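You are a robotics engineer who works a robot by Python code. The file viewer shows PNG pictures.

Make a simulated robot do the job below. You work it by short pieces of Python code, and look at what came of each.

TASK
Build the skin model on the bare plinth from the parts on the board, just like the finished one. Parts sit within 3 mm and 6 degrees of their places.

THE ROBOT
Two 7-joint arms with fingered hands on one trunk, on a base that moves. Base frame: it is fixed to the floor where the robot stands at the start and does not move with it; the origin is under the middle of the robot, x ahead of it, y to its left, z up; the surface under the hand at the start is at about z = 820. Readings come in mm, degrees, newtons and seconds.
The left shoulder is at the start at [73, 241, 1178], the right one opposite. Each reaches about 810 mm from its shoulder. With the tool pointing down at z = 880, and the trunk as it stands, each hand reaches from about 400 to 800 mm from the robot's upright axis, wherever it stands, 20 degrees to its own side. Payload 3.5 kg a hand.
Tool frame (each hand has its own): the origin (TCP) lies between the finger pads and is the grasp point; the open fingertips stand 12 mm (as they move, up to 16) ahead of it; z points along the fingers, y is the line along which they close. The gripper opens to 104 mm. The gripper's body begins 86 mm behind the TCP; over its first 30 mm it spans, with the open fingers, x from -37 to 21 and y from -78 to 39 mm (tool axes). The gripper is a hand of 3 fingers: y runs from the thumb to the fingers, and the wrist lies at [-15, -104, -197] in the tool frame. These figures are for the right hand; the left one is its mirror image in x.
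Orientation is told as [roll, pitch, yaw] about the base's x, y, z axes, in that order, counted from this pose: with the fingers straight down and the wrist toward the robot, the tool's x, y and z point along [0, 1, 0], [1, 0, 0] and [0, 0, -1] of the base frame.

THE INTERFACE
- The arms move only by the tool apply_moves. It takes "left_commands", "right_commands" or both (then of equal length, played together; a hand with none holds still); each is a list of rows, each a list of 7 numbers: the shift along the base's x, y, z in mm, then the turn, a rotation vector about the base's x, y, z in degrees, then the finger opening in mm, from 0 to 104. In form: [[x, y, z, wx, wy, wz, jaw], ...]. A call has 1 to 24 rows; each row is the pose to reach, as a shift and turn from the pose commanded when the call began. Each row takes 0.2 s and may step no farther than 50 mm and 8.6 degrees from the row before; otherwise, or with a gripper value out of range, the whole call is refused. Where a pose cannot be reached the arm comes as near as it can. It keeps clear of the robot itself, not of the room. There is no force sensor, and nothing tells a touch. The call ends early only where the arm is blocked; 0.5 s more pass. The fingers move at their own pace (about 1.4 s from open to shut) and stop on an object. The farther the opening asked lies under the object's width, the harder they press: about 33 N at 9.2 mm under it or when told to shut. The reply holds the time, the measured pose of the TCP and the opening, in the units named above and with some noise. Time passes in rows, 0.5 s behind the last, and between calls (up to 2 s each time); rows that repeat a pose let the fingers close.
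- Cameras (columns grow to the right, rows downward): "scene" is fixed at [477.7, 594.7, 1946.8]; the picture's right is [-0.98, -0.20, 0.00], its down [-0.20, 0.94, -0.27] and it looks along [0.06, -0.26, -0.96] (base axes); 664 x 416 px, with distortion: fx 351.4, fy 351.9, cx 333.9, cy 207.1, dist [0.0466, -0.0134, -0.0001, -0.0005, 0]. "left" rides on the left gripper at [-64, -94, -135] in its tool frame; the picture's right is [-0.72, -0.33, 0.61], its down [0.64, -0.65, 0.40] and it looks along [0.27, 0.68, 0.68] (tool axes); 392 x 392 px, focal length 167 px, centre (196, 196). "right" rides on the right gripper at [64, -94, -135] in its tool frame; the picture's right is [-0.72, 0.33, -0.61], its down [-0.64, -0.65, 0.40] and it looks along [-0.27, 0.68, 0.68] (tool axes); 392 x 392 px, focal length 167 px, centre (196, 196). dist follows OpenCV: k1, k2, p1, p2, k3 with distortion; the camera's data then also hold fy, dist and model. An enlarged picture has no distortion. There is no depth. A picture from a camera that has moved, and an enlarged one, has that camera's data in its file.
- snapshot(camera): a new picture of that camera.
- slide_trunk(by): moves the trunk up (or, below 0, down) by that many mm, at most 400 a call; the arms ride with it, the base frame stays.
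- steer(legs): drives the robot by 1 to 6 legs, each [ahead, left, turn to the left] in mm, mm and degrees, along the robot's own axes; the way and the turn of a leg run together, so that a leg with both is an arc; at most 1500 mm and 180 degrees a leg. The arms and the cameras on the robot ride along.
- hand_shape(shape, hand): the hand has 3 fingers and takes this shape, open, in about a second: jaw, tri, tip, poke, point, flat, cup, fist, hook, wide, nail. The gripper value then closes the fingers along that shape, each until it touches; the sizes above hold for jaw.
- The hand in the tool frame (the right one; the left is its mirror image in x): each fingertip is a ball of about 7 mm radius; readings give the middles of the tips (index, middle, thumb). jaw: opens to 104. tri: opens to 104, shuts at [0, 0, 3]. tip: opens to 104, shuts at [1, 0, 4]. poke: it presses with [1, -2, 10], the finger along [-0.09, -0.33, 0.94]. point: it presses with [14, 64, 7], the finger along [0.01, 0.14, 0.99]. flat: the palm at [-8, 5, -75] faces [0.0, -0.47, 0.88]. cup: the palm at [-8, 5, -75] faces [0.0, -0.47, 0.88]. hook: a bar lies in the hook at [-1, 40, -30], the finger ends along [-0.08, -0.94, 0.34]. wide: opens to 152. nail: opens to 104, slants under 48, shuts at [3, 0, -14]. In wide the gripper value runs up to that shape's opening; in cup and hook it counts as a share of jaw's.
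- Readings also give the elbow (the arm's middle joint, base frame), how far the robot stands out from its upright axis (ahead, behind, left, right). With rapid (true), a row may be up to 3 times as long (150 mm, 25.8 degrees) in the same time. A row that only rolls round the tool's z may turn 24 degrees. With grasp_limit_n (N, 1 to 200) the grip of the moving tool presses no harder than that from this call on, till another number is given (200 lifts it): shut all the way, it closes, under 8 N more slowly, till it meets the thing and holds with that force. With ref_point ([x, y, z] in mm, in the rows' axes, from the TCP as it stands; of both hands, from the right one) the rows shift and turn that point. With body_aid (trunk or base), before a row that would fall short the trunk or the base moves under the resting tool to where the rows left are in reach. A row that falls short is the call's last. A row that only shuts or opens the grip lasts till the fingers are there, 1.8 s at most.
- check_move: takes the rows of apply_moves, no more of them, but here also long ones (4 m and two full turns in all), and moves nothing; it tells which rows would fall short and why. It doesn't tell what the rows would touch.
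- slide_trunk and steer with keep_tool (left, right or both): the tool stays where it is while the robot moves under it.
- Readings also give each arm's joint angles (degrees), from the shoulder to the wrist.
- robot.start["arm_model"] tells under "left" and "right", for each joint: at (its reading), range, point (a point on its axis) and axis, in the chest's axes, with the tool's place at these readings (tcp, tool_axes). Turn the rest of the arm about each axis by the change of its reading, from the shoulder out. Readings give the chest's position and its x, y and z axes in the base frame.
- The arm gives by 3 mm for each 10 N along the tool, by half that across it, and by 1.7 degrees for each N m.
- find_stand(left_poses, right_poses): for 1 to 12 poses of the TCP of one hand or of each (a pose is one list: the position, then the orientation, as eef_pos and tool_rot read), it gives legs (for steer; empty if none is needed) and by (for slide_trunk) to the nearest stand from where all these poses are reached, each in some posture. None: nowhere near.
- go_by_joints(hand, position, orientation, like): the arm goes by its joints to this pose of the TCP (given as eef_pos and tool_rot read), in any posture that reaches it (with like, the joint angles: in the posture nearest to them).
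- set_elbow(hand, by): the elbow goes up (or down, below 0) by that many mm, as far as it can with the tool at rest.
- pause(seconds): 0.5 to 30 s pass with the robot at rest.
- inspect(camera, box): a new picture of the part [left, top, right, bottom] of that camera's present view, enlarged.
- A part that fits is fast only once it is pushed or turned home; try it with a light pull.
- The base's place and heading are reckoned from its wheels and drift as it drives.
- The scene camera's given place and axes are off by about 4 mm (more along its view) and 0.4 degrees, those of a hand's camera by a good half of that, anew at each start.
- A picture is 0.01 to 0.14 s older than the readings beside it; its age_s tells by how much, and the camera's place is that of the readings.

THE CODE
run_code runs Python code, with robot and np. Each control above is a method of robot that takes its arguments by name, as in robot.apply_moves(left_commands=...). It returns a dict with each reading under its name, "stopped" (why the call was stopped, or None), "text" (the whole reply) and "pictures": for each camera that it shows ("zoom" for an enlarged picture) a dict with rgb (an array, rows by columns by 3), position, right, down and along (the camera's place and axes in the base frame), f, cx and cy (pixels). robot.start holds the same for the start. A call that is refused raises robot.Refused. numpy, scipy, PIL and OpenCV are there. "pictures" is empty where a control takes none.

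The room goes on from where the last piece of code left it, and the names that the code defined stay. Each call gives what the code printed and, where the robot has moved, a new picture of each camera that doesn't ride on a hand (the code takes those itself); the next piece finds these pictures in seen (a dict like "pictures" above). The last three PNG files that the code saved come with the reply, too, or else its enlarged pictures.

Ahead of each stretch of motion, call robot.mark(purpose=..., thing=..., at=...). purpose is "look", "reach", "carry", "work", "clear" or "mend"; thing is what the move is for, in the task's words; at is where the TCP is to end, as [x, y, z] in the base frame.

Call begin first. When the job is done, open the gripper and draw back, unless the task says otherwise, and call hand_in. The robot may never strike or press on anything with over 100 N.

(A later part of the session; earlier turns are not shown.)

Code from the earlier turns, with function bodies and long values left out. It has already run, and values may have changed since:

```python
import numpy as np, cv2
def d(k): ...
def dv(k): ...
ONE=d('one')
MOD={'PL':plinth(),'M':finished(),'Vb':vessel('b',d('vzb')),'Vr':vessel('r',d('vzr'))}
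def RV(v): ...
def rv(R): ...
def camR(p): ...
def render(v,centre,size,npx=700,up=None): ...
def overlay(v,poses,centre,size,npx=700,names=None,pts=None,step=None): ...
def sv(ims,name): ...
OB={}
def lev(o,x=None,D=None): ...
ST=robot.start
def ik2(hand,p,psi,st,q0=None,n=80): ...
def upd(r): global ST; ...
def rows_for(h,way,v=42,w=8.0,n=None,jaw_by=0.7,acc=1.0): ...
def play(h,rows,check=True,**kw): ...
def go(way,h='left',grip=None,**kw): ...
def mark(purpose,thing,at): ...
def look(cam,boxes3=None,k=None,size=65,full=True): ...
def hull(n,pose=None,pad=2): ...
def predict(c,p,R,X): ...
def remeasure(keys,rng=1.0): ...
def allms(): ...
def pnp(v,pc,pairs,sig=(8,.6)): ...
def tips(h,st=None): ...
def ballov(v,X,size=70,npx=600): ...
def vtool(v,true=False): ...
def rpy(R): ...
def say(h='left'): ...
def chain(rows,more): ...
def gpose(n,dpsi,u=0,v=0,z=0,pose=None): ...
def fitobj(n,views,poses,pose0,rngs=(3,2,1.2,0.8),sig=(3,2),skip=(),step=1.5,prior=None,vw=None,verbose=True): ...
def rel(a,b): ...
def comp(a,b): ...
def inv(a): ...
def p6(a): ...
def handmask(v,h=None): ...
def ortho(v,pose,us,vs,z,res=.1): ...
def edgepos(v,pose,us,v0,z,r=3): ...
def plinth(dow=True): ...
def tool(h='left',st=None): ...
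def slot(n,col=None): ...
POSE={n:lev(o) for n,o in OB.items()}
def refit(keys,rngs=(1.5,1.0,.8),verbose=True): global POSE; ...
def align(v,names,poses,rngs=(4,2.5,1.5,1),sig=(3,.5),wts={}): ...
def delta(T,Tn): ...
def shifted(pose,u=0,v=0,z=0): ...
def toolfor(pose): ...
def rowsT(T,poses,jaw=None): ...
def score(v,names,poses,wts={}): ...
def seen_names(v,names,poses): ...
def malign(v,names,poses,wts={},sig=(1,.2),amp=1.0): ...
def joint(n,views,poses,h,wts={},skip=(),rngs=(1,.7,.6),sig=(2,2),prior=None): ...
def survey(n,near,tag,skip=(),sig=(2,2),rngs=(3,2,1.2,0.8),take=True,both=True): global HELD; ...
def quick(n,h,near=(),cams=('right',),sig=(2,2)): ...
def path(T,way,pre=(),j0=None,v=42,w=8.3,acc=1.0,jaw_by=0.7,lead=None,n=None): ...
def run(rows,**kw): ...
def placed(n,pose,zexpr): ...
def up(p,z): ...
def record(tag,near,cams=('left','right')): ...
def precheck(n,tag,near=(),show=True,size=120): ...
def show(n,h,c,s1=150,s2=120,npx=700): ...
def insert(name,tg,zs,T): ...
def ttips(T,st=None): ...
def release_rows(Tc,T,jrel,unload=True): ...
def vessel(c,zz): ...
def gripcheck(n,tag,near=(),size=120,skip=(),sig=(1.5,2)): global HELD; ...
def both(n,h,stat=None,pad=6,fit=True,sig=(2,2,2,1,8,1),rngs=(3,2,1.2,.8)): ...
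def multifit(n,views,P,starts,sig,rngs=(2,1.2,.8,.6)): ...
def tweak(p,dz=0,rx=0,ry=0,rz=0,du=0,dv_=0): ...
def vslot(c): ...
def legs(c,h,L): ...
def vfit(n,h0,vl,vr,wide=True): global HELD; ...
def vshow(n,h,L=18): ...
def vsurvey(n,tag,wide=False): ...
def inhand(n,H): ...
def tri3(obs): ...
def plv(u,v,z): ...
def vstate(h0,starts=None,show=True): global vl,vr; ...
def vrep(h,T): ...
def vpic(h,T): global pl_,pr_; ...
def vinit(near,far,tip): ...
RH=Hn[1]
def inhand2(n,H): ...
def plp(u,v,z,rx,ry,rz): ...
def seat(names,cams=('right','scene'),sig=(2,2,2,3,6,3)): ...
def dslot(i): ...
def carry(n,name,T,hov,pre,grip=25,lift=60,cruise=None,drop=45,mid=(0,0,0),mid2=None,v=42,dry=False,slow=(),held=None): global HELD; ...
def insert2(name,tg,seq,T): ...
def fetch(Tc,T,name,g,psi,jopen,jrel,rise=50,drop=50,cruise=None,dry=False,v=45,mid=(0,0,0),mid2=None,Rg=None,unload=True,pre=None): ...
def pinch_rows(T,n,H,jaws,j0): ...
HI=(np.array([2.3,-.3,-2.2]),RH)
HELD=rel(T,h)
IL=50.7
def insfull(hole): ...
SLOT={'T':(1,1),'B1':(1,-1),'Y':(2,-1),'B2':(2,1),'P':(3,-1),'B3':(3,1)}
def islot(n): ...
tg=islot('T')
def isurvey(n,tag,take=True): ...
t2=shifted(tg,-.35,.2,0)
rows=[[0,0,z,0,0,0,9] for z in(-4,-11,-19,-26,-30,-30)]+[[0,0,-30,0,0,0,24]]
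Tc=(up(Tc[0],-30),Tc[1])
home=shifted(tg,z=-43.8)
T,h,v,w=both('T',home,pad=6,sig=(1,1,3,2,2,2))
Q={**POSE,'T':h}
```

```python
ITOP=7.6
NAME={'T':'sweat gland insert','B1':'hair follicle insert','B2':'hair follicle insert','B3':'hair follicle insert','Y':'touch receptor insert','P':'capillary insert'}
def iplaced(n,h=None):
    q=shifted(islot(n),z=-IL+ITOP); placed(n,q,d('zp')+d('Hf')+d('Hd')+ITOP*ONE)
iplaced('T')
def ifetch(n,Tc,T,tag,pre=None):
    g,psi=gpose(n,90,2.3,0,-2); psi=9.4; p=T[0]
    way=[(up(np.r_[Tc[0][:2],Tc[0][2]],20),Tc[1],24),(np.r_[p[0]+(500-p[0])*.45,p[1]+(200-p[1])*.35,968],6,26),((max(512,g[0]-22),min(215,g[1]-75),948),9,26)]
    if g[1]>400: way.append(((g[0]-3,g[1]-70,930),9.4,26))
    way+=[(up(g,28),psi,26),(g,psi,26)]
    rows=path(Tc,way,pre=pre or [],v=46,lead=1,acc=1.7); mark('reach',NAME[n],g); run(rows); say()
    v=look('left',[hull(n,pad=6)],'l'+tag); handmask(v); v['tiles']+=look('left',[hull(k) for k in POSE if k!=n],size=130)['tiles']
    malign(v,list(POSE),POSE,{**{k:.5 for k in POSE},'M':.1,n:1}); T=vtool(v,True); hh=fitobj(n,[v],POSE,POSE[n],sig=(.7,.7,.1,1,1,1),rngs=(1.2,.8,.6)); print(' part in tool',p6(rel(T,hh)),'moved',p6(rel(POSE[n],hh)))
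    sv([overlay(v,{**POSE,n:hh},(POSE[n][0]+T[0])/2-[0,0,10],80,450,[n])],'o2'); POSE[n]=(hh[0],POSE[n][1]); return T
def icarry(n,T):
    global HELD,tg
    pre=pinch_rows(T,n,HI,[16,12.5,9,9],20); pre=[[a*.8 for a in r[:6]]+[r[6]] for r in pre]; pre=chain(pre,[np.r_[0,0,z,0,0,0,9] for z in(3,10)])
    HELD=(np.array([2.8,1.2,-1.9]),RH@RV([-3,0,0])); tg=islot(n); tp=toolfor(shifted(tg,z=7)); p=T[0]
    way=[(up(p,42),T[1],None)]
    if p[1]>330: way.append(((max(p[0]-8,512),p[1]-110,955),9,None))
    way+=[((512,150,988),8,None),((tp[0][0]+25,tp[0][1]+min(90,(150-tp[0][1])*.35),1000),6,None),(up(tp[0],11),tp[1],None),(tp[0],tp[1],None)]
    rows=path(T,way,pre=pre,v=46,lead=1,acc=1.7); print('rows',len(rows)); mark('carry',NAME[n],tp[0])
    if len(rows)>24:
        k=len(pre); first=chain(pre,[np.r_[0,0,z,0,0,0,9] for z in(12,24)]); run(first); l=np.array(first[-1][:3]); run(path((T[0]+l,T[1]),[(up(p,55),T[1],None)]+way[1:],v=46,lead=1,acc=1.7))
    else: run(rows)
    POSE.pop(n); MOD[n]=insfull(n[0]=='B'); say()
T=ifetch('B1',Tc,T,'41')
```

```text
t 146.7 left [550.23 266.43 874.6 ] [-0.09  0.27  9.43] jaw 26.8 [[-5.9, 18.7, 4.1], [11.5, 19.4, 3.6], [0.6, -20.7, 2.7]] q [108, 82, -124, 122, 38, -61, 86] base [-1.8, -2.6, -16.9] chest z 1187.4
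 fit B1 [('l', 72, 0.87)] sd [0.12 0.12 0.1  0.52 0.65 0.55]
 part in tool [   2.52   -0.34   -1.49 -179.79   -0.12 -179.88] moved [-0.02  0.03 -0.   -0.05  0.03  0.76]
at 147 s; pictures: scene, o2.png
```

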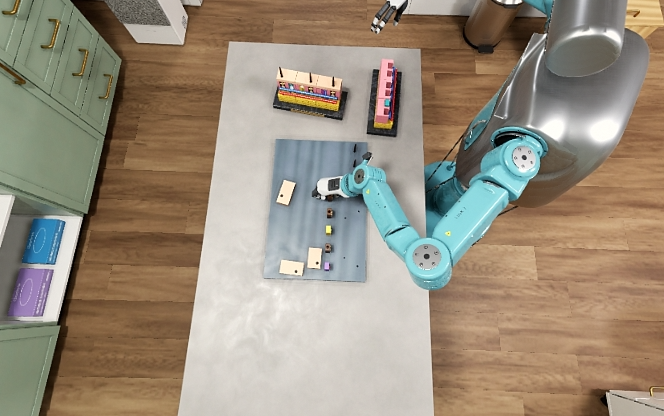

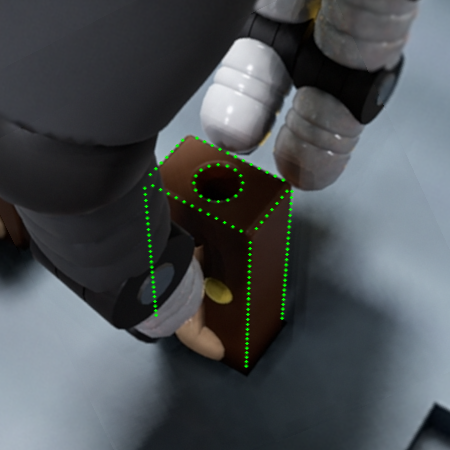

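```python
def isurvey(n,tag,take=True,multi=False):
    global HELD
    i=SLOT[n][0]; near=['D%d'%k for k in(1,2,3) if abs(k-i)<=1]; H0=HELD
    h,T,vl,vr=survey(n,near,tag,sig=(2,3),take=take)
    if multi:
        h0=comp(T,H0); h=multifit(n,[vl,vr],POSE,[h]+[tweak(h0,0,rx,ry) for rx in(-3,0,3) for ry in(-3,0,3)],(2,2,2,4,4,4)); h=joint(n,[vl,vr],POSE,h,{**{k:.3 for k in POSE},'M':.1,**{k:1 for k in near}},sig=(2,3)); T=vtool(vl,True); HELD=rel(T,h); print(' in hand',p6(HELD))
    e=p6(rel(tg,shifted(h,z=-IL)))+[0,0,IL,0,0,0]; print('foot vs pocket mouth',e); return h,T,vl,vr
n='B1'; icarry(n,T)
h,T,vl,vr=isurvey(n,'42',multi=True); show(n,h,shifted(h,z=-32)[0],90,90,550)
```

```text
rows 18
t 151.2 left [423.34 -32.83 978.49] [-0.14 -2.75  4.37] jaw 9.1 [[-6.3, 10.3, 3.0], [10.8, 11.6, 4.4], [-1.1, -11.2, 3.4]] q [110, 23, -105, 132, 61, -101, 130] base [-1.8, -2.6, -16.9] chest z 1188.7
  left ((array([-0.66,  0.28,  0.79, -0.03, -0.06,  0.03]), 2587, 1.04), [637, 634, 348, 277])
  right ((array([ 0.47, -0.75,  0.77, -0.11,  0.05, -0.03]), 2395, 0.9), [647, 544, 306, 217])
 joint [('l', 'PL', 17, 0.8), ('l', 'D2', 213, 0.7), ('l', 'D1', 165, 1.2), ('l', 'B1', 44, 1.8), ('r', 'PL', 50, 1.2), ('r', 'D2', 202, 0.4), ('r', 'D1', 158, 1.1), ('r', 'B1', 66, 0.7)] sd [0.18 0.19 0.08 0.28 0.34 0.37]
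 in hand [   1.96   -0.45   -1.33 -178.41    1.97  178.47] was [  2.8   1.2  -1.9 177.    0.  180. ] left-only diff [ 0.18  0.86 -0.31 -2.51  0.41 -1.36]
 tool true [424.26 -32.44 978.35] [-0.11 -2.82  4.37] read [423.34 -32.83 978.49]
 scores [60, 60, 59, 49, 40, 38]
 joint [('l', 'D2', 213, 0.7), ('l', 'D1', 165, 1.2), ('l', 'B1', 42, 1.9), ('r', 'D2', 201, 0.4), ('r', 'D1', 158, 1.1), ('r', 'B1', 71, 0.6)] sd [0.16 0.19 0.09 0.31 0.28 0.31]
 in hand [   1.8    -1.09   -1.25 -177.04    1.86  178.14]
foot vs pocket mouth [ 2.72  2.86  6.25  5.79 -2.06  1.9 ]
at 151 s; pictures: scene, o1.png
```

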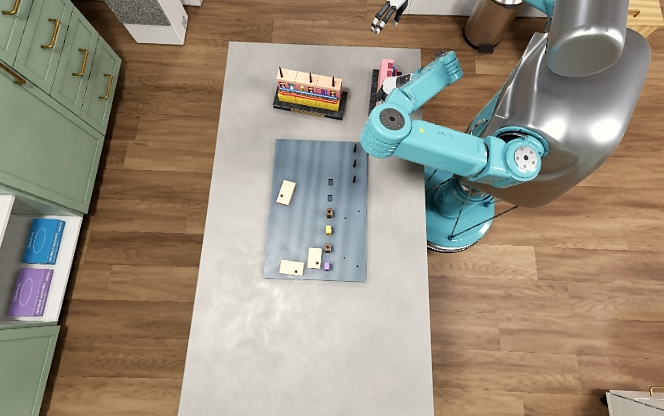

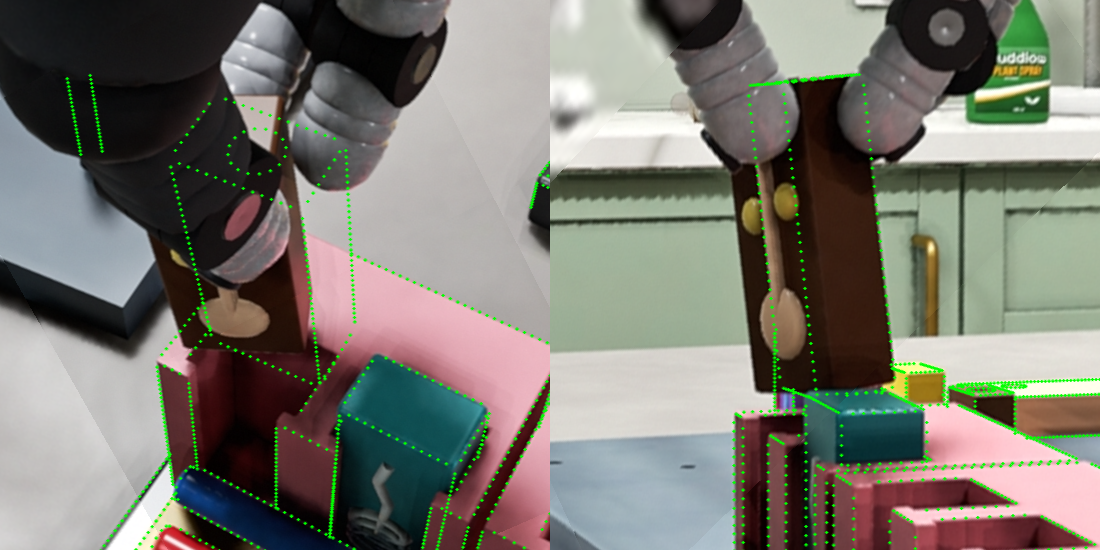

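```python
def ifit(n,h0s,near=None):
    global HELD
    i=SLOT[n][0]; near=['D%d'%k for k in(1,2,3) if abs(k-i)<=1]; wts={**{k:.3 for k in POSE},'M':.1,**{k:1 for k in near}}
    for w in(vl,vr): w['own']=np.zeros(6); malign(w,list(POSE),{**POSE,n:h0s[0]},wts)
    h=multifit(n,[vl,vr],POSE,h0s,(3,3,3,6,6,6),rngs=(3,2,1.2,.8,.6)); h=joint(n,[vl,vr],POSE,h,wts,sig=(2,3)); T=vtool(vl,True); HELD=rel(T,h); print(' in hand',p6(HELD))
    print('foot vs pocket mouth',p6(rel(tg,shifted(h,z=-IL)))+[0,0,IL,0,0,0]); return h,T
h0s=[comp(T,(np.array([x,0,-1.5]),RH@RV([0,0,a])@RV([rx,ry,0]))) for x in(5,7) for a in(-28,) for rx in(0,4) for ry in(-3,0,3)]
h,T=ifit(n,h0s); show(n,h,shifted(h,z=-28)[0],90,90,650)
```

```text
scores [73, 73, 73, 73, 73, 73]
 joint [('l', 'D2', 213, 0.8), ('l', 'D1', 171, 1.1), ('l', 'B1', 45, 1.0), ('r', 'D2', 202, 0.4), ('r', 'D1', 157, 1.1), ('r', 'B1', 72, 0.2)] sd [0.15 0.18 0.08 0.32 0.26 0.34]
 in hand [   9.76    1.06   -0.96 -175.87    0.48 -148.61]
foot vs pocket mouth [ -4.54   5.24   6.12   6.59   0.9  -31.25]
at 151 s; pictures: o1.png
```

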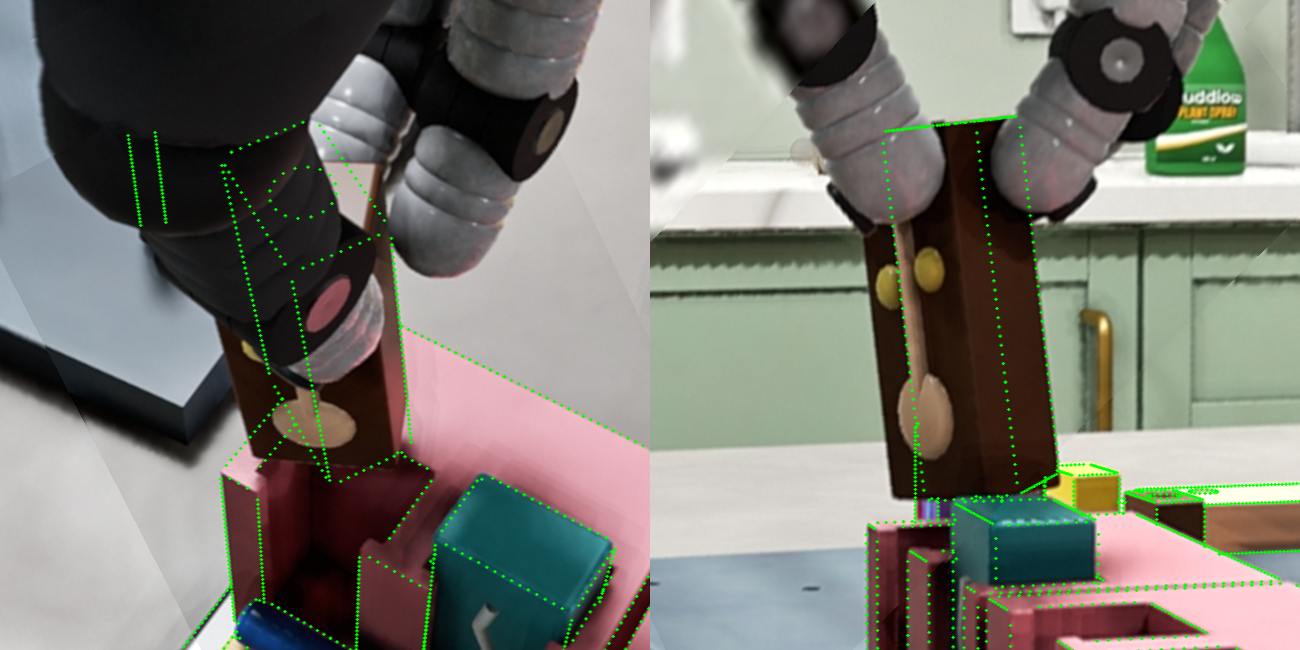

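```python
T=vtool(vl,True)
h,T=ifit('B1',[comp(T,(np.array([x,0,-1.5]),RH@RV([0,0,tw])@RV([rx,ry,0]))) for tw in(28,) for x in(2,4) for rx in(0,-5,5) for ry in(0,-5,5)])
show(n,h,shifted(h,z=-28)[0],90,90,650)
```

```text
scores [113, 111, 99, 98, 75, 74]
 joint [('l', 'D2', 213, 0.7), ('l', 'D1', 171, 1.2), ('l', 'B1', 86, 0.7), ('r', 'D2', 201, 0.4), ('r', 'D1', 159, 1.1), ('r', 'B1', 117, 0.9)] sd [0.15 0.21 0.08 0.28 0.21 0.28]
 in hand [  10.18   -1.44   -0.75 -178.25    4.24  156.27]
foot vs pocket mouth [-4.41  2.76  5.81  4.31 -5.48 23.64]
at 151 s; pictures: o1.png
```

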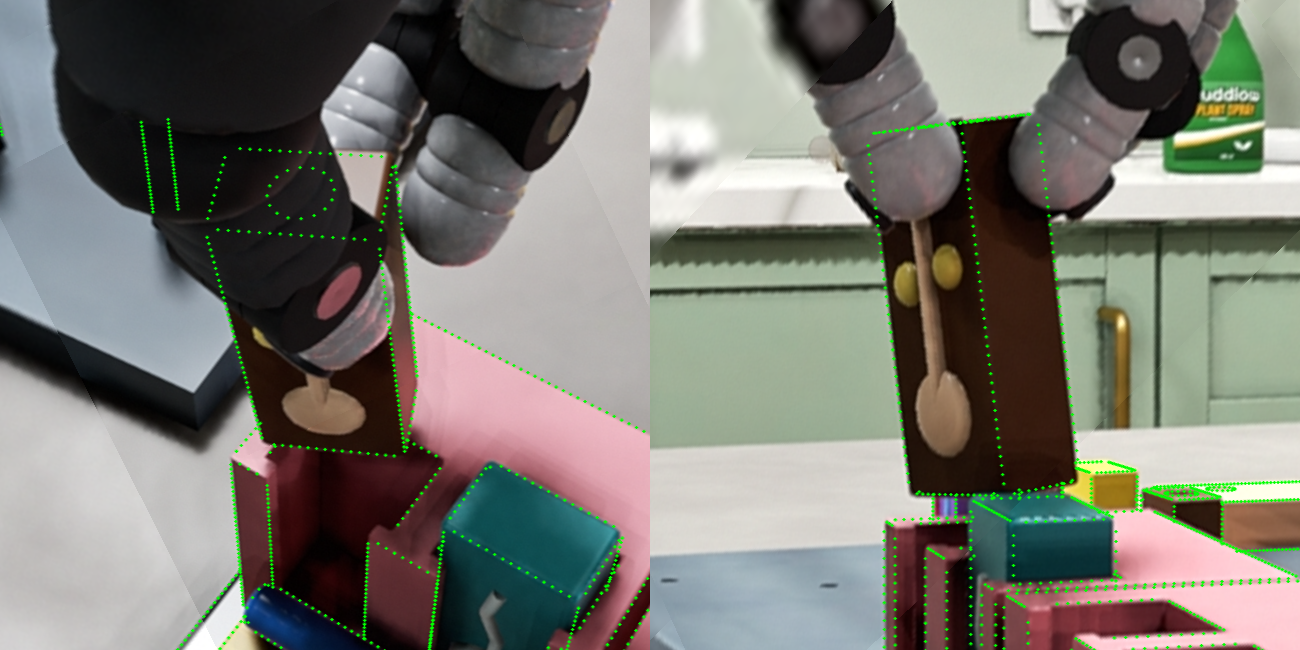

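```python
tp=ttips(T); print('tips in insert frame',(tp-h[0])@h[1]); say()
for z in(5,-5,-30):
    q=toolfor(shifted(tg,z=z)); print(z,q[0],rpy(q[1]),'tips in D1',(np.array(ST['left_fingertips'])@q[1].T+q[0]-POSE['D1'][0])@POSE['D1'][1]-[0,0,dv('Hd')])
print(delta(T,toolfor(shifted(tg,z=5))))
```

```text
tips in insert frame [[ 19.48   3.96  -5.33]
 [  4.29  12.01  -5.85]
 [  6.08 -13.61  -4.2 ]]
t 151.2 left [423.34 -32.83 978.49] [-0.14 -2.75  4.37] jaw 9.1 [[-6.3, 10.3, 3.0], [10.8, 11.6, 4.4], [-1.1, -11.2, 3.4]] q [110, 23, -105, 132, 61, -101, 130] base [-1.8, -2.6, -16.9] chest z 1188.7
5 [423.11 -39.48 977.18] [  3.18   3.3  -19.46] tips in D1 [[  4.49  -5.54  50.37]
 [-10.71   2.51  49.85]
 [ -8.92 -23.11  51.5 ]]
-5 [423.11 -39.48 967.18] [  3.18   3.3  -19.46] tips in D1 [[  4.49  -5.54  40.37]
 [-10.71   2.51  39.85]
 [ -8.92 -23.11  41.5 ]]
-30 [423.11 -39.48 942.18] [  3.18   3.3  -19.46] tips in D1 [[  4.49  -5.54  15.37]
 [-10.71   2.51  14.85]
 [ -8.92 -23.11  16.5 ]]
[ -1.14  -7.04  -1.17   4.1    5.69 -23.82]
at 151 s; pictures: none, as the robot has not moved
```

```python
def interp_pose(a,b,s): return a[0]+(b[0]-a[0])*s, RV(rv(b[1]@a[1].T)*s)@a[1]
fa=shifted(h,z=-IL); fb=shifted(tg,z=3-IL)
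seq=[toolfor(shifted(interp_pose(fa,fb,s),z=IL)) for s in(.25,.56,.85,1)]
rows=rowsT(T,seq); print(np.array(rows))
mark('carry',NAME['B1'],seq[-1][0]); play('left',rows); say()
h,T,vl,vr=isurvey('B1','43',multi=True); show(n,h,shifted(h,z=-35)[0],90,90,650)
```

```text
[[ -0.19  -1.71  -0.76   1.02   1.42  -5.96   9.  ]
 [ -0.51  -3.88  -1.74   2.29   3.19 -13.34   9.  ]
 [ -0.9   -5.96  -2.67   3.48   4.84 -20.25   9.  ]
 [ -1.14  -7.04  -3.17   4.1    5.69 -23.82   9.  ]]
t 152.4 left [423.06 -39.21 975.23] [  3.41   2.81 -19.43] jaw 9.1 [[-5.7, 11.5, 2.7], [10.8, 11.6, 4.4], [-0.9, -11.9, 2.8]] q [113, 30, -106, 132, 61, -85, 103] base [-1.8, -2.6, -16.9] chest z 1186.9
  left ((array([-0.2 , -1.02,  0.26, -0.09, -0.09,  0.01]), 2616, 1.0), [700, 698, 464, 303])
  right ((array([ 0.43, -0.58,  0.66, -0.11,  0.06, -0.02]), 2422, 0.85), [659, 554, 343, 211])
 joint [('l', 'PL', 21, 0.5), ('l', 'D2', 235, 0.5), ('l', 'D1', 161, 1.3), ('l', 'B1', 92, 0.5), ('r', 'PL', 52, 1.2), ('r', 'D2', 212, 0.5), ('r', 'D1', 161, 1.0), ('r', 'B1', 108, 1.1)] sd [0.14 0.12 0.08 0.19 0.22 0.23]
 in hand [  10.49   -1.31   -0.3  -179.96    6.09  158.18] was [  10.18   -1.44   -0.75 -178.25    4.24  156.27] left-only diff [-0.5   1.56  1.08 -2.53 -0.77  0.54]
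 tool true [422.86 -39.46 975.07] [  3.43   2.82 -19.38] read [423.06 -39.21 975.23]
 scores [111, 109, 108, 108, 108, 108]
 joint [('l', 'D2', 235, 0.5), ('l', 'D1', 161, 1.4), ('l', 'B1', 94, 0.9), ('r', 'D2', 211, 0.5), ('r', 'D1', 161, 0.9), ('r', 'B1', 107, 0.9)] sd [0.13 0.12 0.08 0.19 0.19 0.23]
 in hand [  10.12   -1.82   -0.28 -179.02    5.9   158.69]
foot vs pocket mouth [ 1.3  -1.07  2.49 -0.41 -1.68 -2.29]
at 152 s; pictures: scene, o1.png
```

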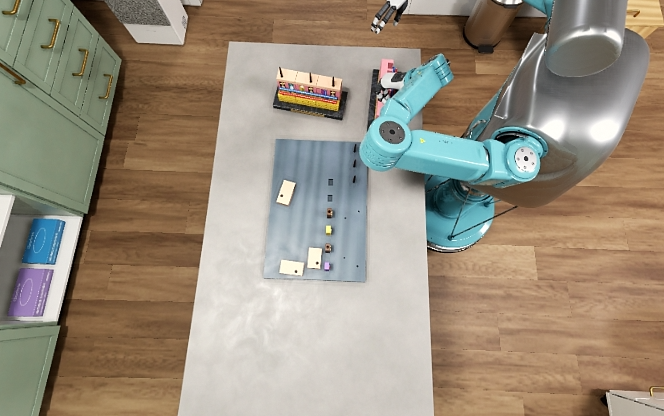

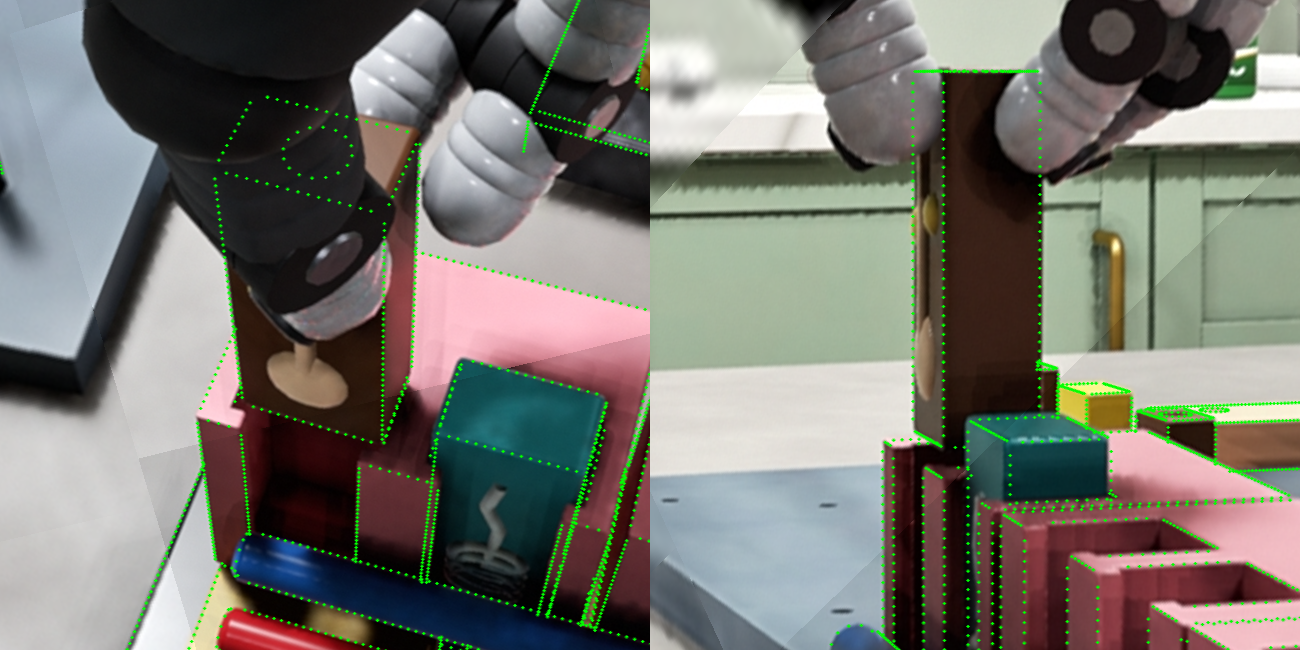

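```python
mark('carry',NAME['B1'],toolfor(shifted(tg,z=-28))[0])
play('left',rowsT(T,[toolfor(shifted(tg,z=z)) for z in(2.2,1,-5)])); say()
h,T,vl,vr=isurvey('B1','44',multi=True); show(n,h,shifted(h,z=-35)[0],90,90,650)
```

```text
t 153.4 left [423.73 -38.6  967.  ] [  4.91   3.18 -17.11] jaw 7.5 [[-6.0, 12.0, 3.0], [10.8, 11.6, 4.4], [0.2, -12.9, 2.4]] q [112, 28, -107, 130, 61, -87, 105] base [-1.8, -2.6, -16.9] chest z 1186.9
  left ((array([ 0.6 , -0.87, -0.03, -0.08,  0.03,  0.03]), 2891, 1.1), [727, 724, 536, 330])
  right ((array([ 0.46, -0.28,  0.63, -0.11,  0.06, -0.01]), 2417, 0.87), [648, 482, 319, 204])
 joint [('l', 'PL', 18, 0.7), ('l', 'D2', 228, 0.6), ('l', 'D1', 192, 1.1), ('l', 'B1', 78, 0.9), ('r', 'PL', 49, 1.3), ('r', 'D2', 212, 0.5), ('r', 'D1', 156, 1.2), ('r', 'B1', 104, 1.0)] sd [0.14 0.13 0.08 0.22 0.23 0.24]
 in hand [  10.65   -2.46   -0.96 -178.56    6.74  159.53] was [  10.12   -1.82   -0.28 -179.02    5.9   158.69] left-only diff [ 0.12  0.4  -0.85  0.18  0.69  1.54]
 tool true [424.4  -39.29 966.88] [  4.96   3.23 -17.18] read [423.73 -38.6  967.  ]
 scores [98, 95, 93, 93, 93, 93]
 joint [('l', 'D2', 228, 0.5), ('l', 'D1', 190, 1.1), ('l', 'B1', 78, 0.7), ('r', 'D2', 212, 0.5), ('r', 'D1', 158, 1.2), ('r', 'B1', 102, 1.1)] sd [0.15 0.13 0.08 0.22 0.24 0.26]
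 in hand [  10.92   -2.     -0.97 -179.36    6.8   159.12]
foot vs pocket mouth [-0.11  0.11 -4.67 -0.61 -1.02 -0.6 ]
at 153 s; pictures: scene, o1.png
```

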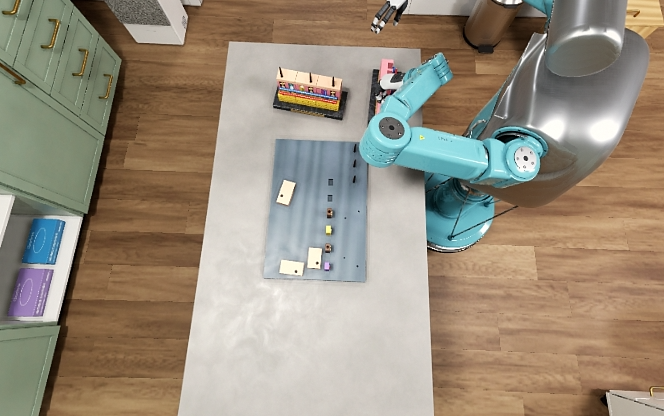

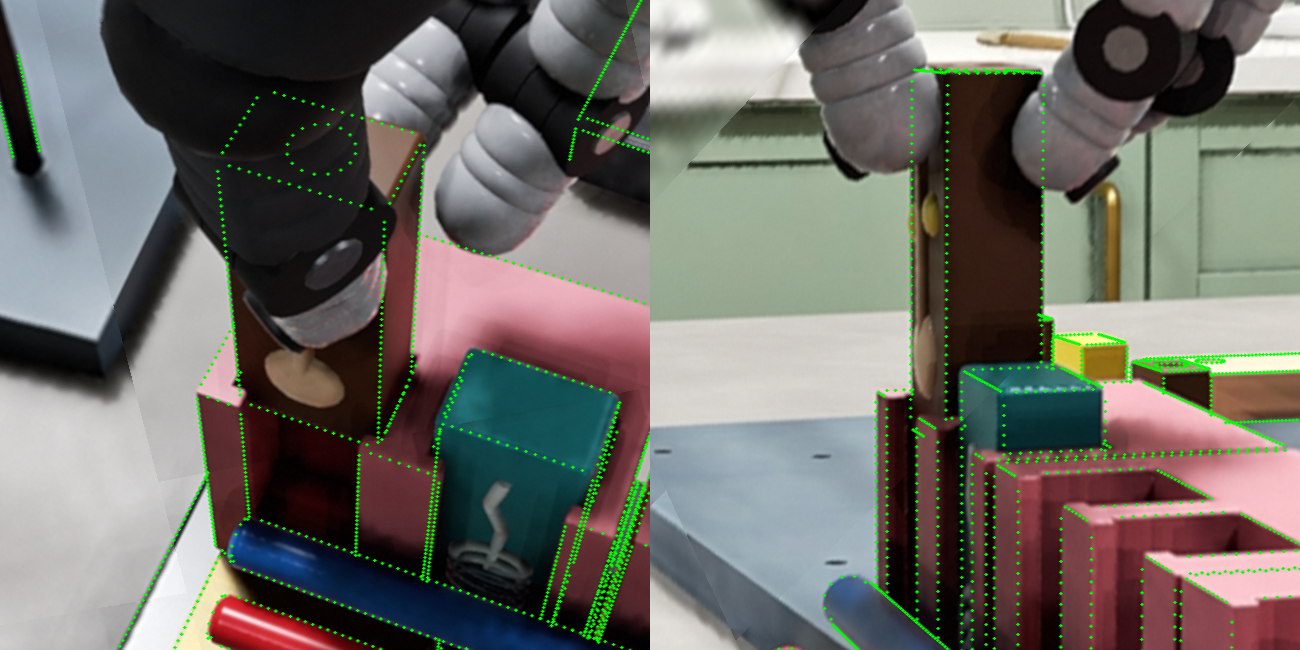

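```python
seq=[toolfor(shifted(tg,z=z)) for z in(-12,-22,-28.5)]
mark('work',NAME['B1'],seq[-1][0])
rows=rowsT(T,seq); rows=rows+[rows[-1][:6]+[26]]
play('left',rows); say(); Tc=seq[-1]
iplaced('B1'); 
vl=look('left',[hull('B1',pad=8),hull('D1')],'l45'); handmask(vl); vl['tiles']+=look('left',[hull(k) for k in POSE],size=130)['tiles']; print(malign(vl,list(POSE),POSE,{'M':.1}))
vr=look('right',[hull('B1',pad=8),hull('D1')],'r45'); vr['tiles']+=look('right',[hull(k) for k in POSE],size=130)['tiles']; print(malign(vr,list(POSE),POSE,{'M':.1}))
T=vtool(vl,True); show('B1',POSE['B1'],POSE['B1'][0],90,90,650)
```

```text
t 155.4 left [423.33 -40.2  942.81] [  6.03   2.84 -16.18] jaw 25.2 [[-6.2, 21.2, 4.4], [11.2, 20.1, 3.7], [0.2, -21.0, 2.9]] q [109, 25, -109, 130, 57, -88, 107] base [-1.8, -2.6, -16.9] chest z 1186.9
((array([-0.12, -0.29,  0.57,  0.02,  0.13,  0.04]), 2879, 1.18), [1519, 1518, 1464, 708])
((array([ 0.36, -0.61,  0.93, -0.11,  0.06,  0.01]), 2524, 0.94), [1270, 1112, 974, 499])
at 155 s; pictures: scene, o1.png
```

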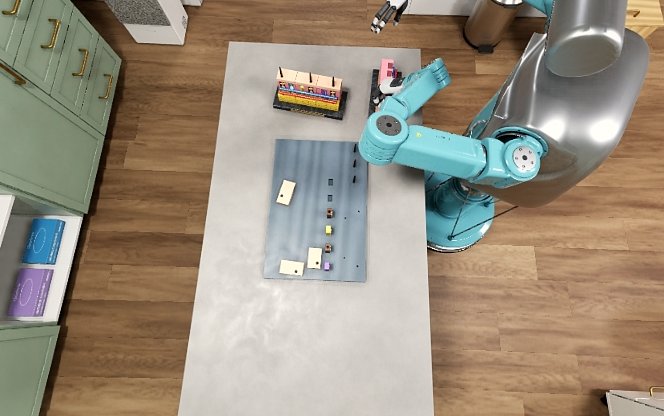

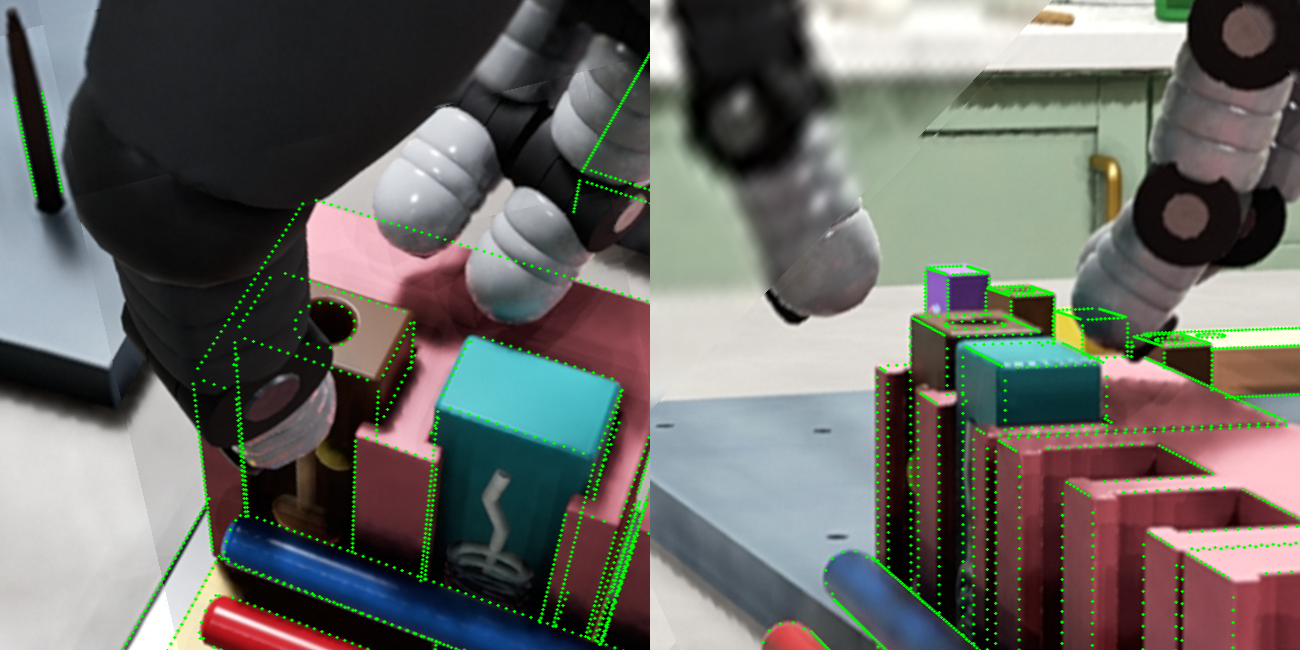

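```python
HI=(np.array([1.3,-.3,-2.2]),RH)
def ifetch(n,Tc,T,tag,pre=None):
    g,psi=gpose(n,90,HI[0][0],0,-2); psi=9.4; p=T[0]; y0=rpy(Tc[1])[2]
    way=[(up(Tc[0],20),Tc[1],26),(np.r_[p[0]+(500-p[0])*.45,p[1]+(200-p[1])*.35,972],y0+(9-y0)*.5,26),((max(512,g[0]-22),min(215,g[1]-75),948),9,26)]
    if g[1]>400: way.append(((g[0]-3,g[1]-70,930),9.4,26))
    way+=[(up(g,28),psi,26),(g,psi,26)]
    rows=path(Tc,way,pre=pre or [],v=46,lead=1,acc=1.7); mark('reach',NAME[n],g); run(rows); say()
    return icheck(n,tag)
def icheck(n,tag):
    v=look('left',[hull(n,pad=6)],'l'+tag); handmask(v); v['tiles']+=look('left',[hull(k) for k in POSE if k!=n],size=130)['tiles']
    print(malign(v,list(POSE),POSE,{**{k:.5 for k in POSE},'M':.1,n:1})); T=vtool(v,True); hh=fitobj(n,[v],POSE,POSE[n],sig=(.7,.7,.1,1,1,1),rngs=(1.2,.8,.6)); print(' part in tool',p6(rel(T,hh)),'moved',p6(rel(POSE[n],hh)))
    sv([overlay(v,{**POSE,n:hh},(POSE[n][0]+T[0])/2-[0,0,10],80,600,[n])],'o2'); POSE[n]=(hh[0],POSE[n][1]); return T
n='Y'; T=ifetch(n,Tc,T,'46')
```

```text
t 158.5 left [531.15 377.58 875.24] [-0.05  0.12  9.3 ] jaw 25.5 [[-5.7, 20.0, 3.8], [11.2, 20.1, 3.7], [0.2, -21.0, 2.9]] q [110, 103, -121, 118, 45, -50, 61] base [-1.8, -2.6, -16.9] chest z 1183.6
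((array([-0.54,  0.41, -0.7 ,  0.04,  0.13,  0.02]), 492, 0.74), [208, 208, 207, 164])
 fit Y [('l', 84, 0.47)] sd [0.12 0.11 0.1  0.52 0.64 0.35]
 part in tool [   1.06    0.65   -2.93 -179.22   -0.19  179.11] moved [-0.01 -0.04  0.01  0.58  0.11  0.1 ]
at 158 s; pictures: scene, o2.png
```

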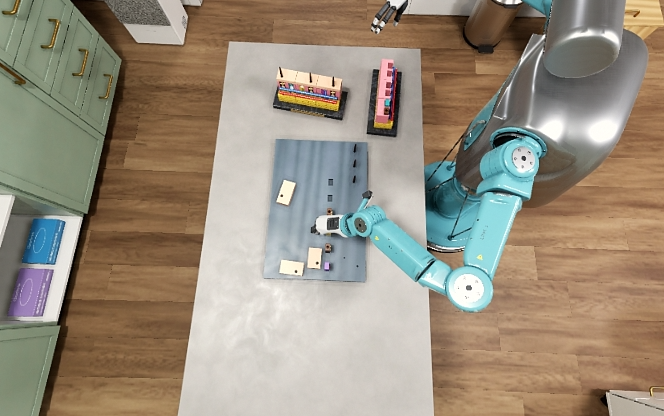

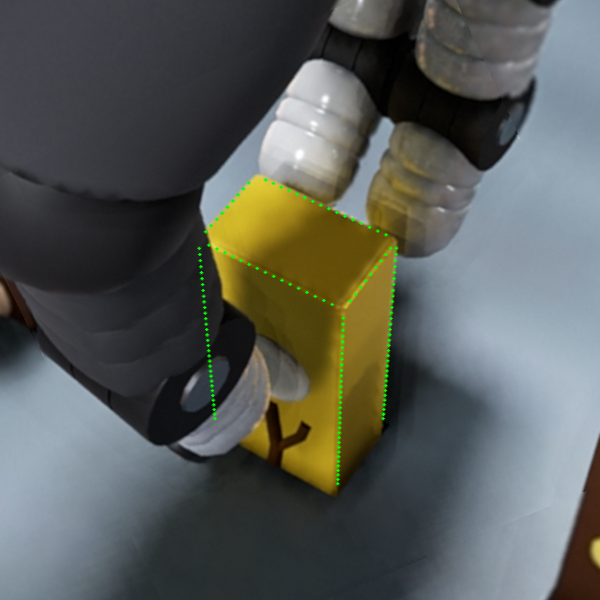

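```python
def ipinch(n,T,tag):
    pre=pinch_rows(T,n,HI,[16,12.5,9],20); pre=[[a*.7 for a in r[:6]]+[r[6]] for r in pre]
    mark('reach',NAME[n],T[0]+pre[-1][:3]); run(pre); say()
    v=look('left',[hull(n,pad=6)],'l'+tag); handmask(v); v['tiles']+=look('left',[hull(k) for k in POSE if k!=n],size=130)['tiles']
    print(malign(v,list(POSE),POSE,{**{k:.5 for k in POSE},'M':.1,n:.02})); T=vtool(v,True); hh=fitobj(n,[v],POSE,POSE[n],sig=(1,1,.3,2,2,3),rngs=(1.5,1,.8,.6)); print(' part in tool',p6(rel(T,hh)),'moved',p6(rel(POSE[n],hh)))
    print(' tips in part',(ttips(T)-hh[0])@hh[1])
    sv([overlay(v,{**POSE,n:hh},(POSE[n][0]+T[0])/2-[0,0,10],70,600,[n])],'o2'); return T,hh
T,hh=ipinch('Y',T,'47')
```

```text
t 160.5 left [531.18 377.32 877.17] [-0.05  0.04  9.36] jaw 12.7 [[-7.4, 11.8, 2.9], [10.7, 12.9, 2.9], [-2.0, -9.4, 1.0]] q [110, 103, -121, 118, 45, -50, 61] base [-1.8, -2.6, -16.9] chest z 1183.8
((array([-0.55, -0.1 ,  0.83, -0.02,  0.13,  0.01]), 430, 1.01), [146, 146, 145, 104])
 fit Y [('l', 61, 0.31)] sd [0.29 0.22 0.28 0.64 0.8  0.38]
 part in tool [   0.88    1.47   -1.27  178.43   -0.38 -178.32] moved [ 0.6   1.78  0.12 -1.65  0.3  -2.4 ]
 tips in part [[  8.    10.68  -3.83]
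 [-10.12  11.25  -3.93]
 [  3.21 -10.71  -2.55]]
at 161 s; pictures: scene, o2.png
```

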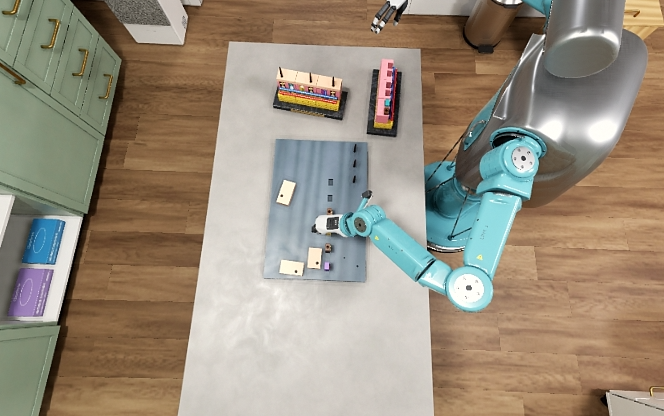

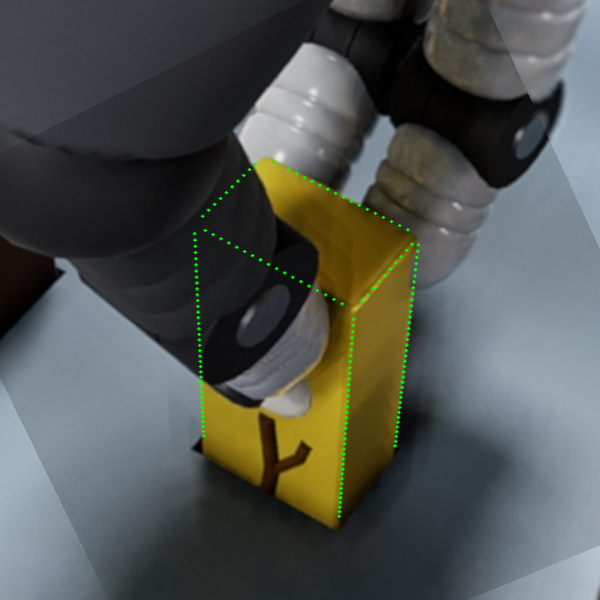

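```python
def icarry(n,T,hh):
    global HELD,tg
    pre=[[0,0,z,0,0,0,9] for z in(3,10)]
    HELD=(rel(T,hh)[0]*[1,.7,1],RH@RV([-2,0,0])); tg=islot(n); tp=toolfor(shifted(tg,z=7)); p=T[0]
    way=[(up(p,42),T[1],None)]
    if p[1]>330: way.append(((max(p[0]-8,512),p[1]-110,955),9,None))
    way+=[((512,150,988),8,None),((tp[0][0]+25,tp[0][1]+min(90,(150-tp[0][1])*.35),1003),6,None),(up(tp[0],11),tp[1],None),(tp[0],tp[1],None)]
    rows=path(T,way,pre=pre,v=46,lead=1,acc=1.7); print('rows',len(rows)); mark('carry',NAME[n],tp[0])
    run(rows); POSE.pop(n); MOD[n]=insfull(n[0]=='B'); say()
icarry('Y',T,hh)
h,T,vl,vr=isurvey('Y','48',multi=True); show(n,h,shifted(h,z=-28)[0],90,90,650)
```

```text
rows 16
t 164.2 left [428.87 -98.95 979.06] [ 0.38 -1.93  5.  ] jaw 7.4 [[-5.4, 10.6, 4.3], [10.9, 12.0, 4.5], [1.6, -12.4, 2.9]] q [112, 11, -104, 117, 66, -98, 128] base [-1.8, -2.6, -16.9] chest z 1183.8
  left ((array([-0.3 , -0.78,  0.66, -0.06,  0.03,  0.13]), 2674, 1.03), [730, 730, 526, 331])
  right ((array([ 0.52, -0.67,  0.81, -0.15,  0.06, -0.  ]), 2472, 0.92), [768, 678, 395, 227])
 joint [('l', 'PL', 12, 0.7), ('l', 'D2', 177, 0.7), ('l', 'D3', 230, 0.5), ('l', 'D1', 117, 1.1), ('r', 'PL', 45, 1.3), ('r', 'D2', 205, 0.7), ('r', 'D3', 274, 0.5), ('r', 'D1', 142, 1.6), ('r', 'Y', 6, 0.3)] sd [1.08 1.96 2.   2.95 1.88 2.88]
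 in hand [  0.69   1.64  -1.25 178.05   0.01 179.7 ] was [  0.88   1.03  -1.27 178.     0.   180.  ] left-only diff [-0.2  -0.6   0.   -0.05  0.02 -0.3 ]
 tool true [430.13 -99.13 979.34] [ 0.45 -1.87  4.93] read [428.87 -98.95 979.06]
 scores [5, 5, 5, 3, 3, 2]
 joint [('l', 'D2', 175, 0.7), ('l', 'D3', 230, 0.5), ('l', 'D1', 117, 1.1), ('r', 'D2', 206, 0.7), ('r', 'D3', 274, 0.5), ('r', 'D1', 143, 1.5), ('r', 'Y', 9, 0.6)] sd [0.91 1.96 2.   2.94 1.39 2.86]
 in hand [  0.54   2.07  -1.23 176.     2.3  179.08]
foot vs pocket mouth [ 2.91 -0.61  7.12 -2.11 -1.88  1.21]
at 164 s; pictures: scene, o1.png
```

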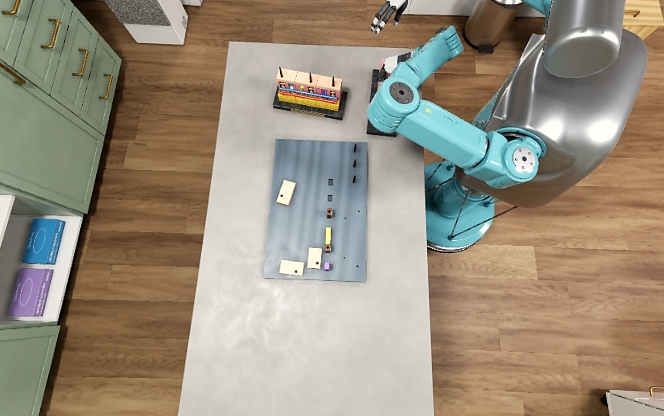

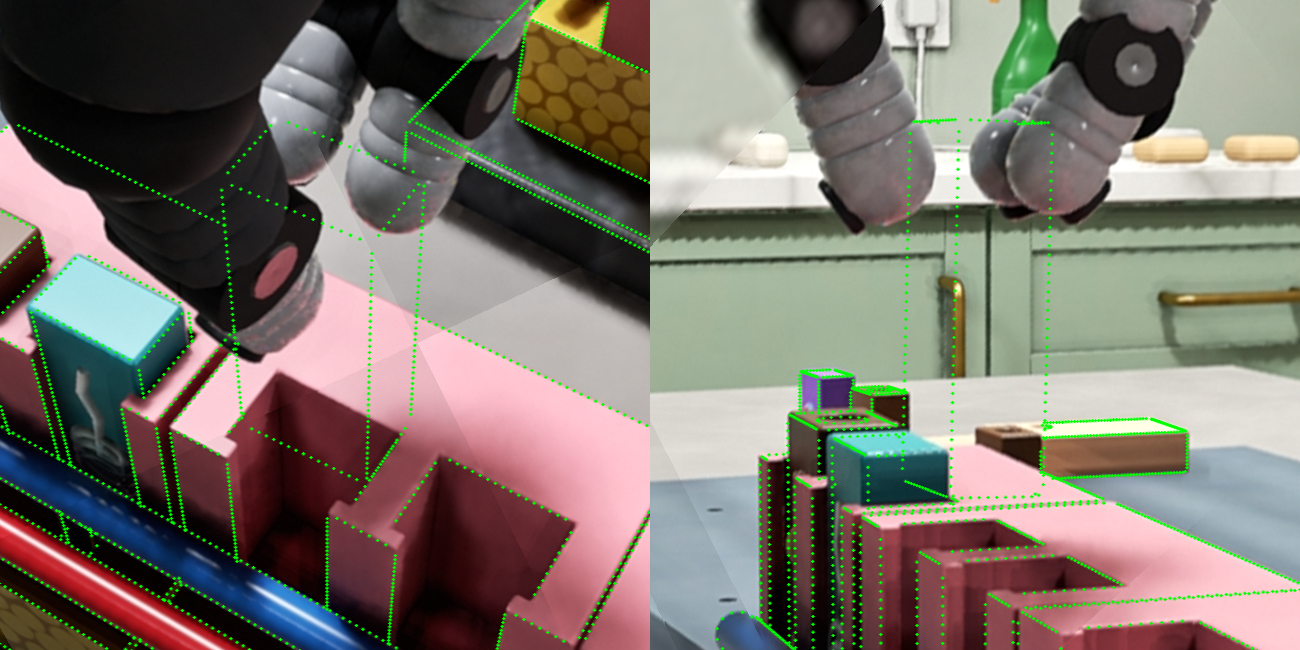

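```python
Yc=np.array([531,400,850.])
box=np.array([[x,y,z] for x in(470,600) for y in(300,520) for z in(835,885)],float)
vs=look('scene',[box],'s48'); vs['own']=np.zeros(6)
im,pc=render(vs,Yc,190,900)
sv([im,overlay(vs,POSE,Yc,190,900)],'o1')
```

```text
at 164 s; pictures: o1.png
```

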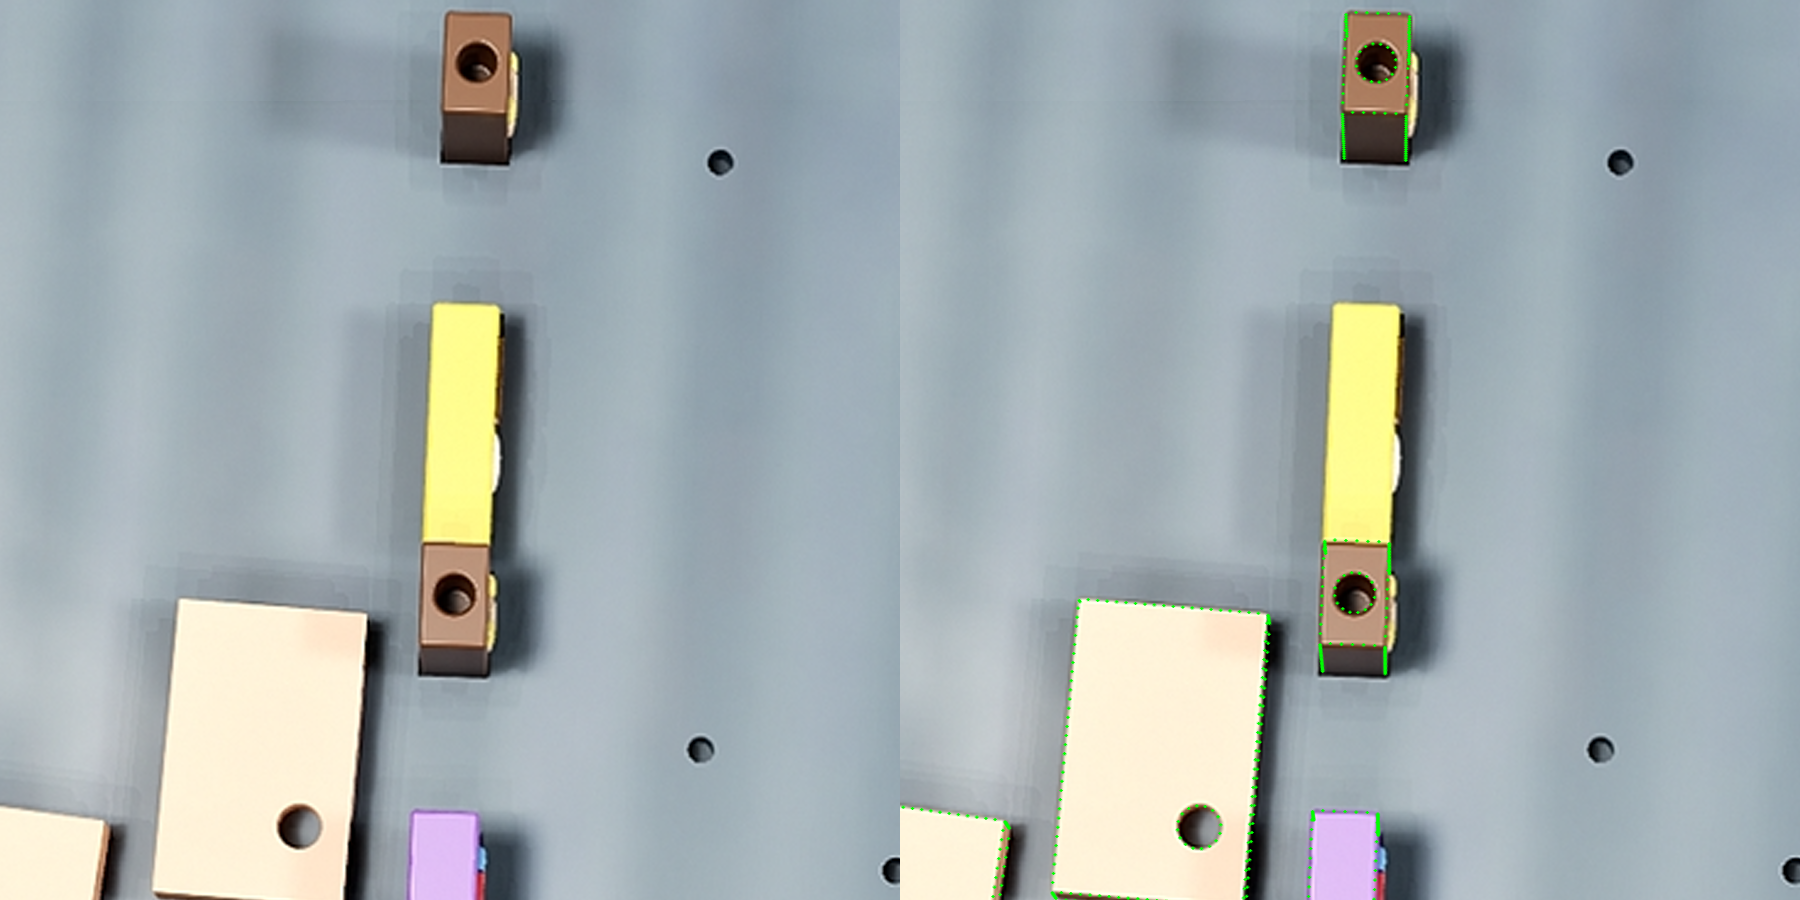

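```python
Y0=lev(OB['Y']); print(Y0[0],p6(Y0),p6(POSE['B3']))
# lying: top toward part -u (base +y)
Ry=Y0[1]@RV([0,-90,0]); print(Ry)
print(malign(vs,['B2','B3','P','E1','E2','E3'],POSE,{},sig=(1,.03)))
starts=[]
for dy in(38,41,44):
  for tilt in(0,10,20):
    R=Y0[1]@RV([0,-90+tilt,0]); foot=np.r_[Y0[0][:2],dv('zb')+10.75]+Y0[1]@[-(dy-IL),0,0]; starts.append((foot+R@[0,0,IL],R))
hY=multifit('Y',[vs],POSE,starts,(2,2,1,2,3,3)); print(hY[0],hY[1],p6(rel(Y0,hY)))
sv([overlay(vs,{**POSE,'Y':hY},Yc,110,900,['Y','B3'])],'o1')
```

```text
[531.61 378.61 877.84] [531.61 378.61 877.84   0.     0.   -80.01] [522.79 433.9  877.84   0.     0.   -80.77]
[[ 0.    0.98 -0.17]
 [-0.    0.17  0.98]
 [ 1.    0.    0.  ]]
((array([-0.08, -0.02, -0.14, -0.  ,  0.  ,  0.01]), 514, 0.44), [399, 397, 382, 269])
 scores [65, 65, 64, 61, 59, 59]
[525.08 420.45 863.5 ] [[ 0.07  0.99 -0.16]
 [-0.33  0.17  0.93]
 [ 0.94 -0.01  0.34]] [-42.34   0.83 -14.34  -1.56 -70.04   1.2 ]
at 164 s; pictures: o1.png
```

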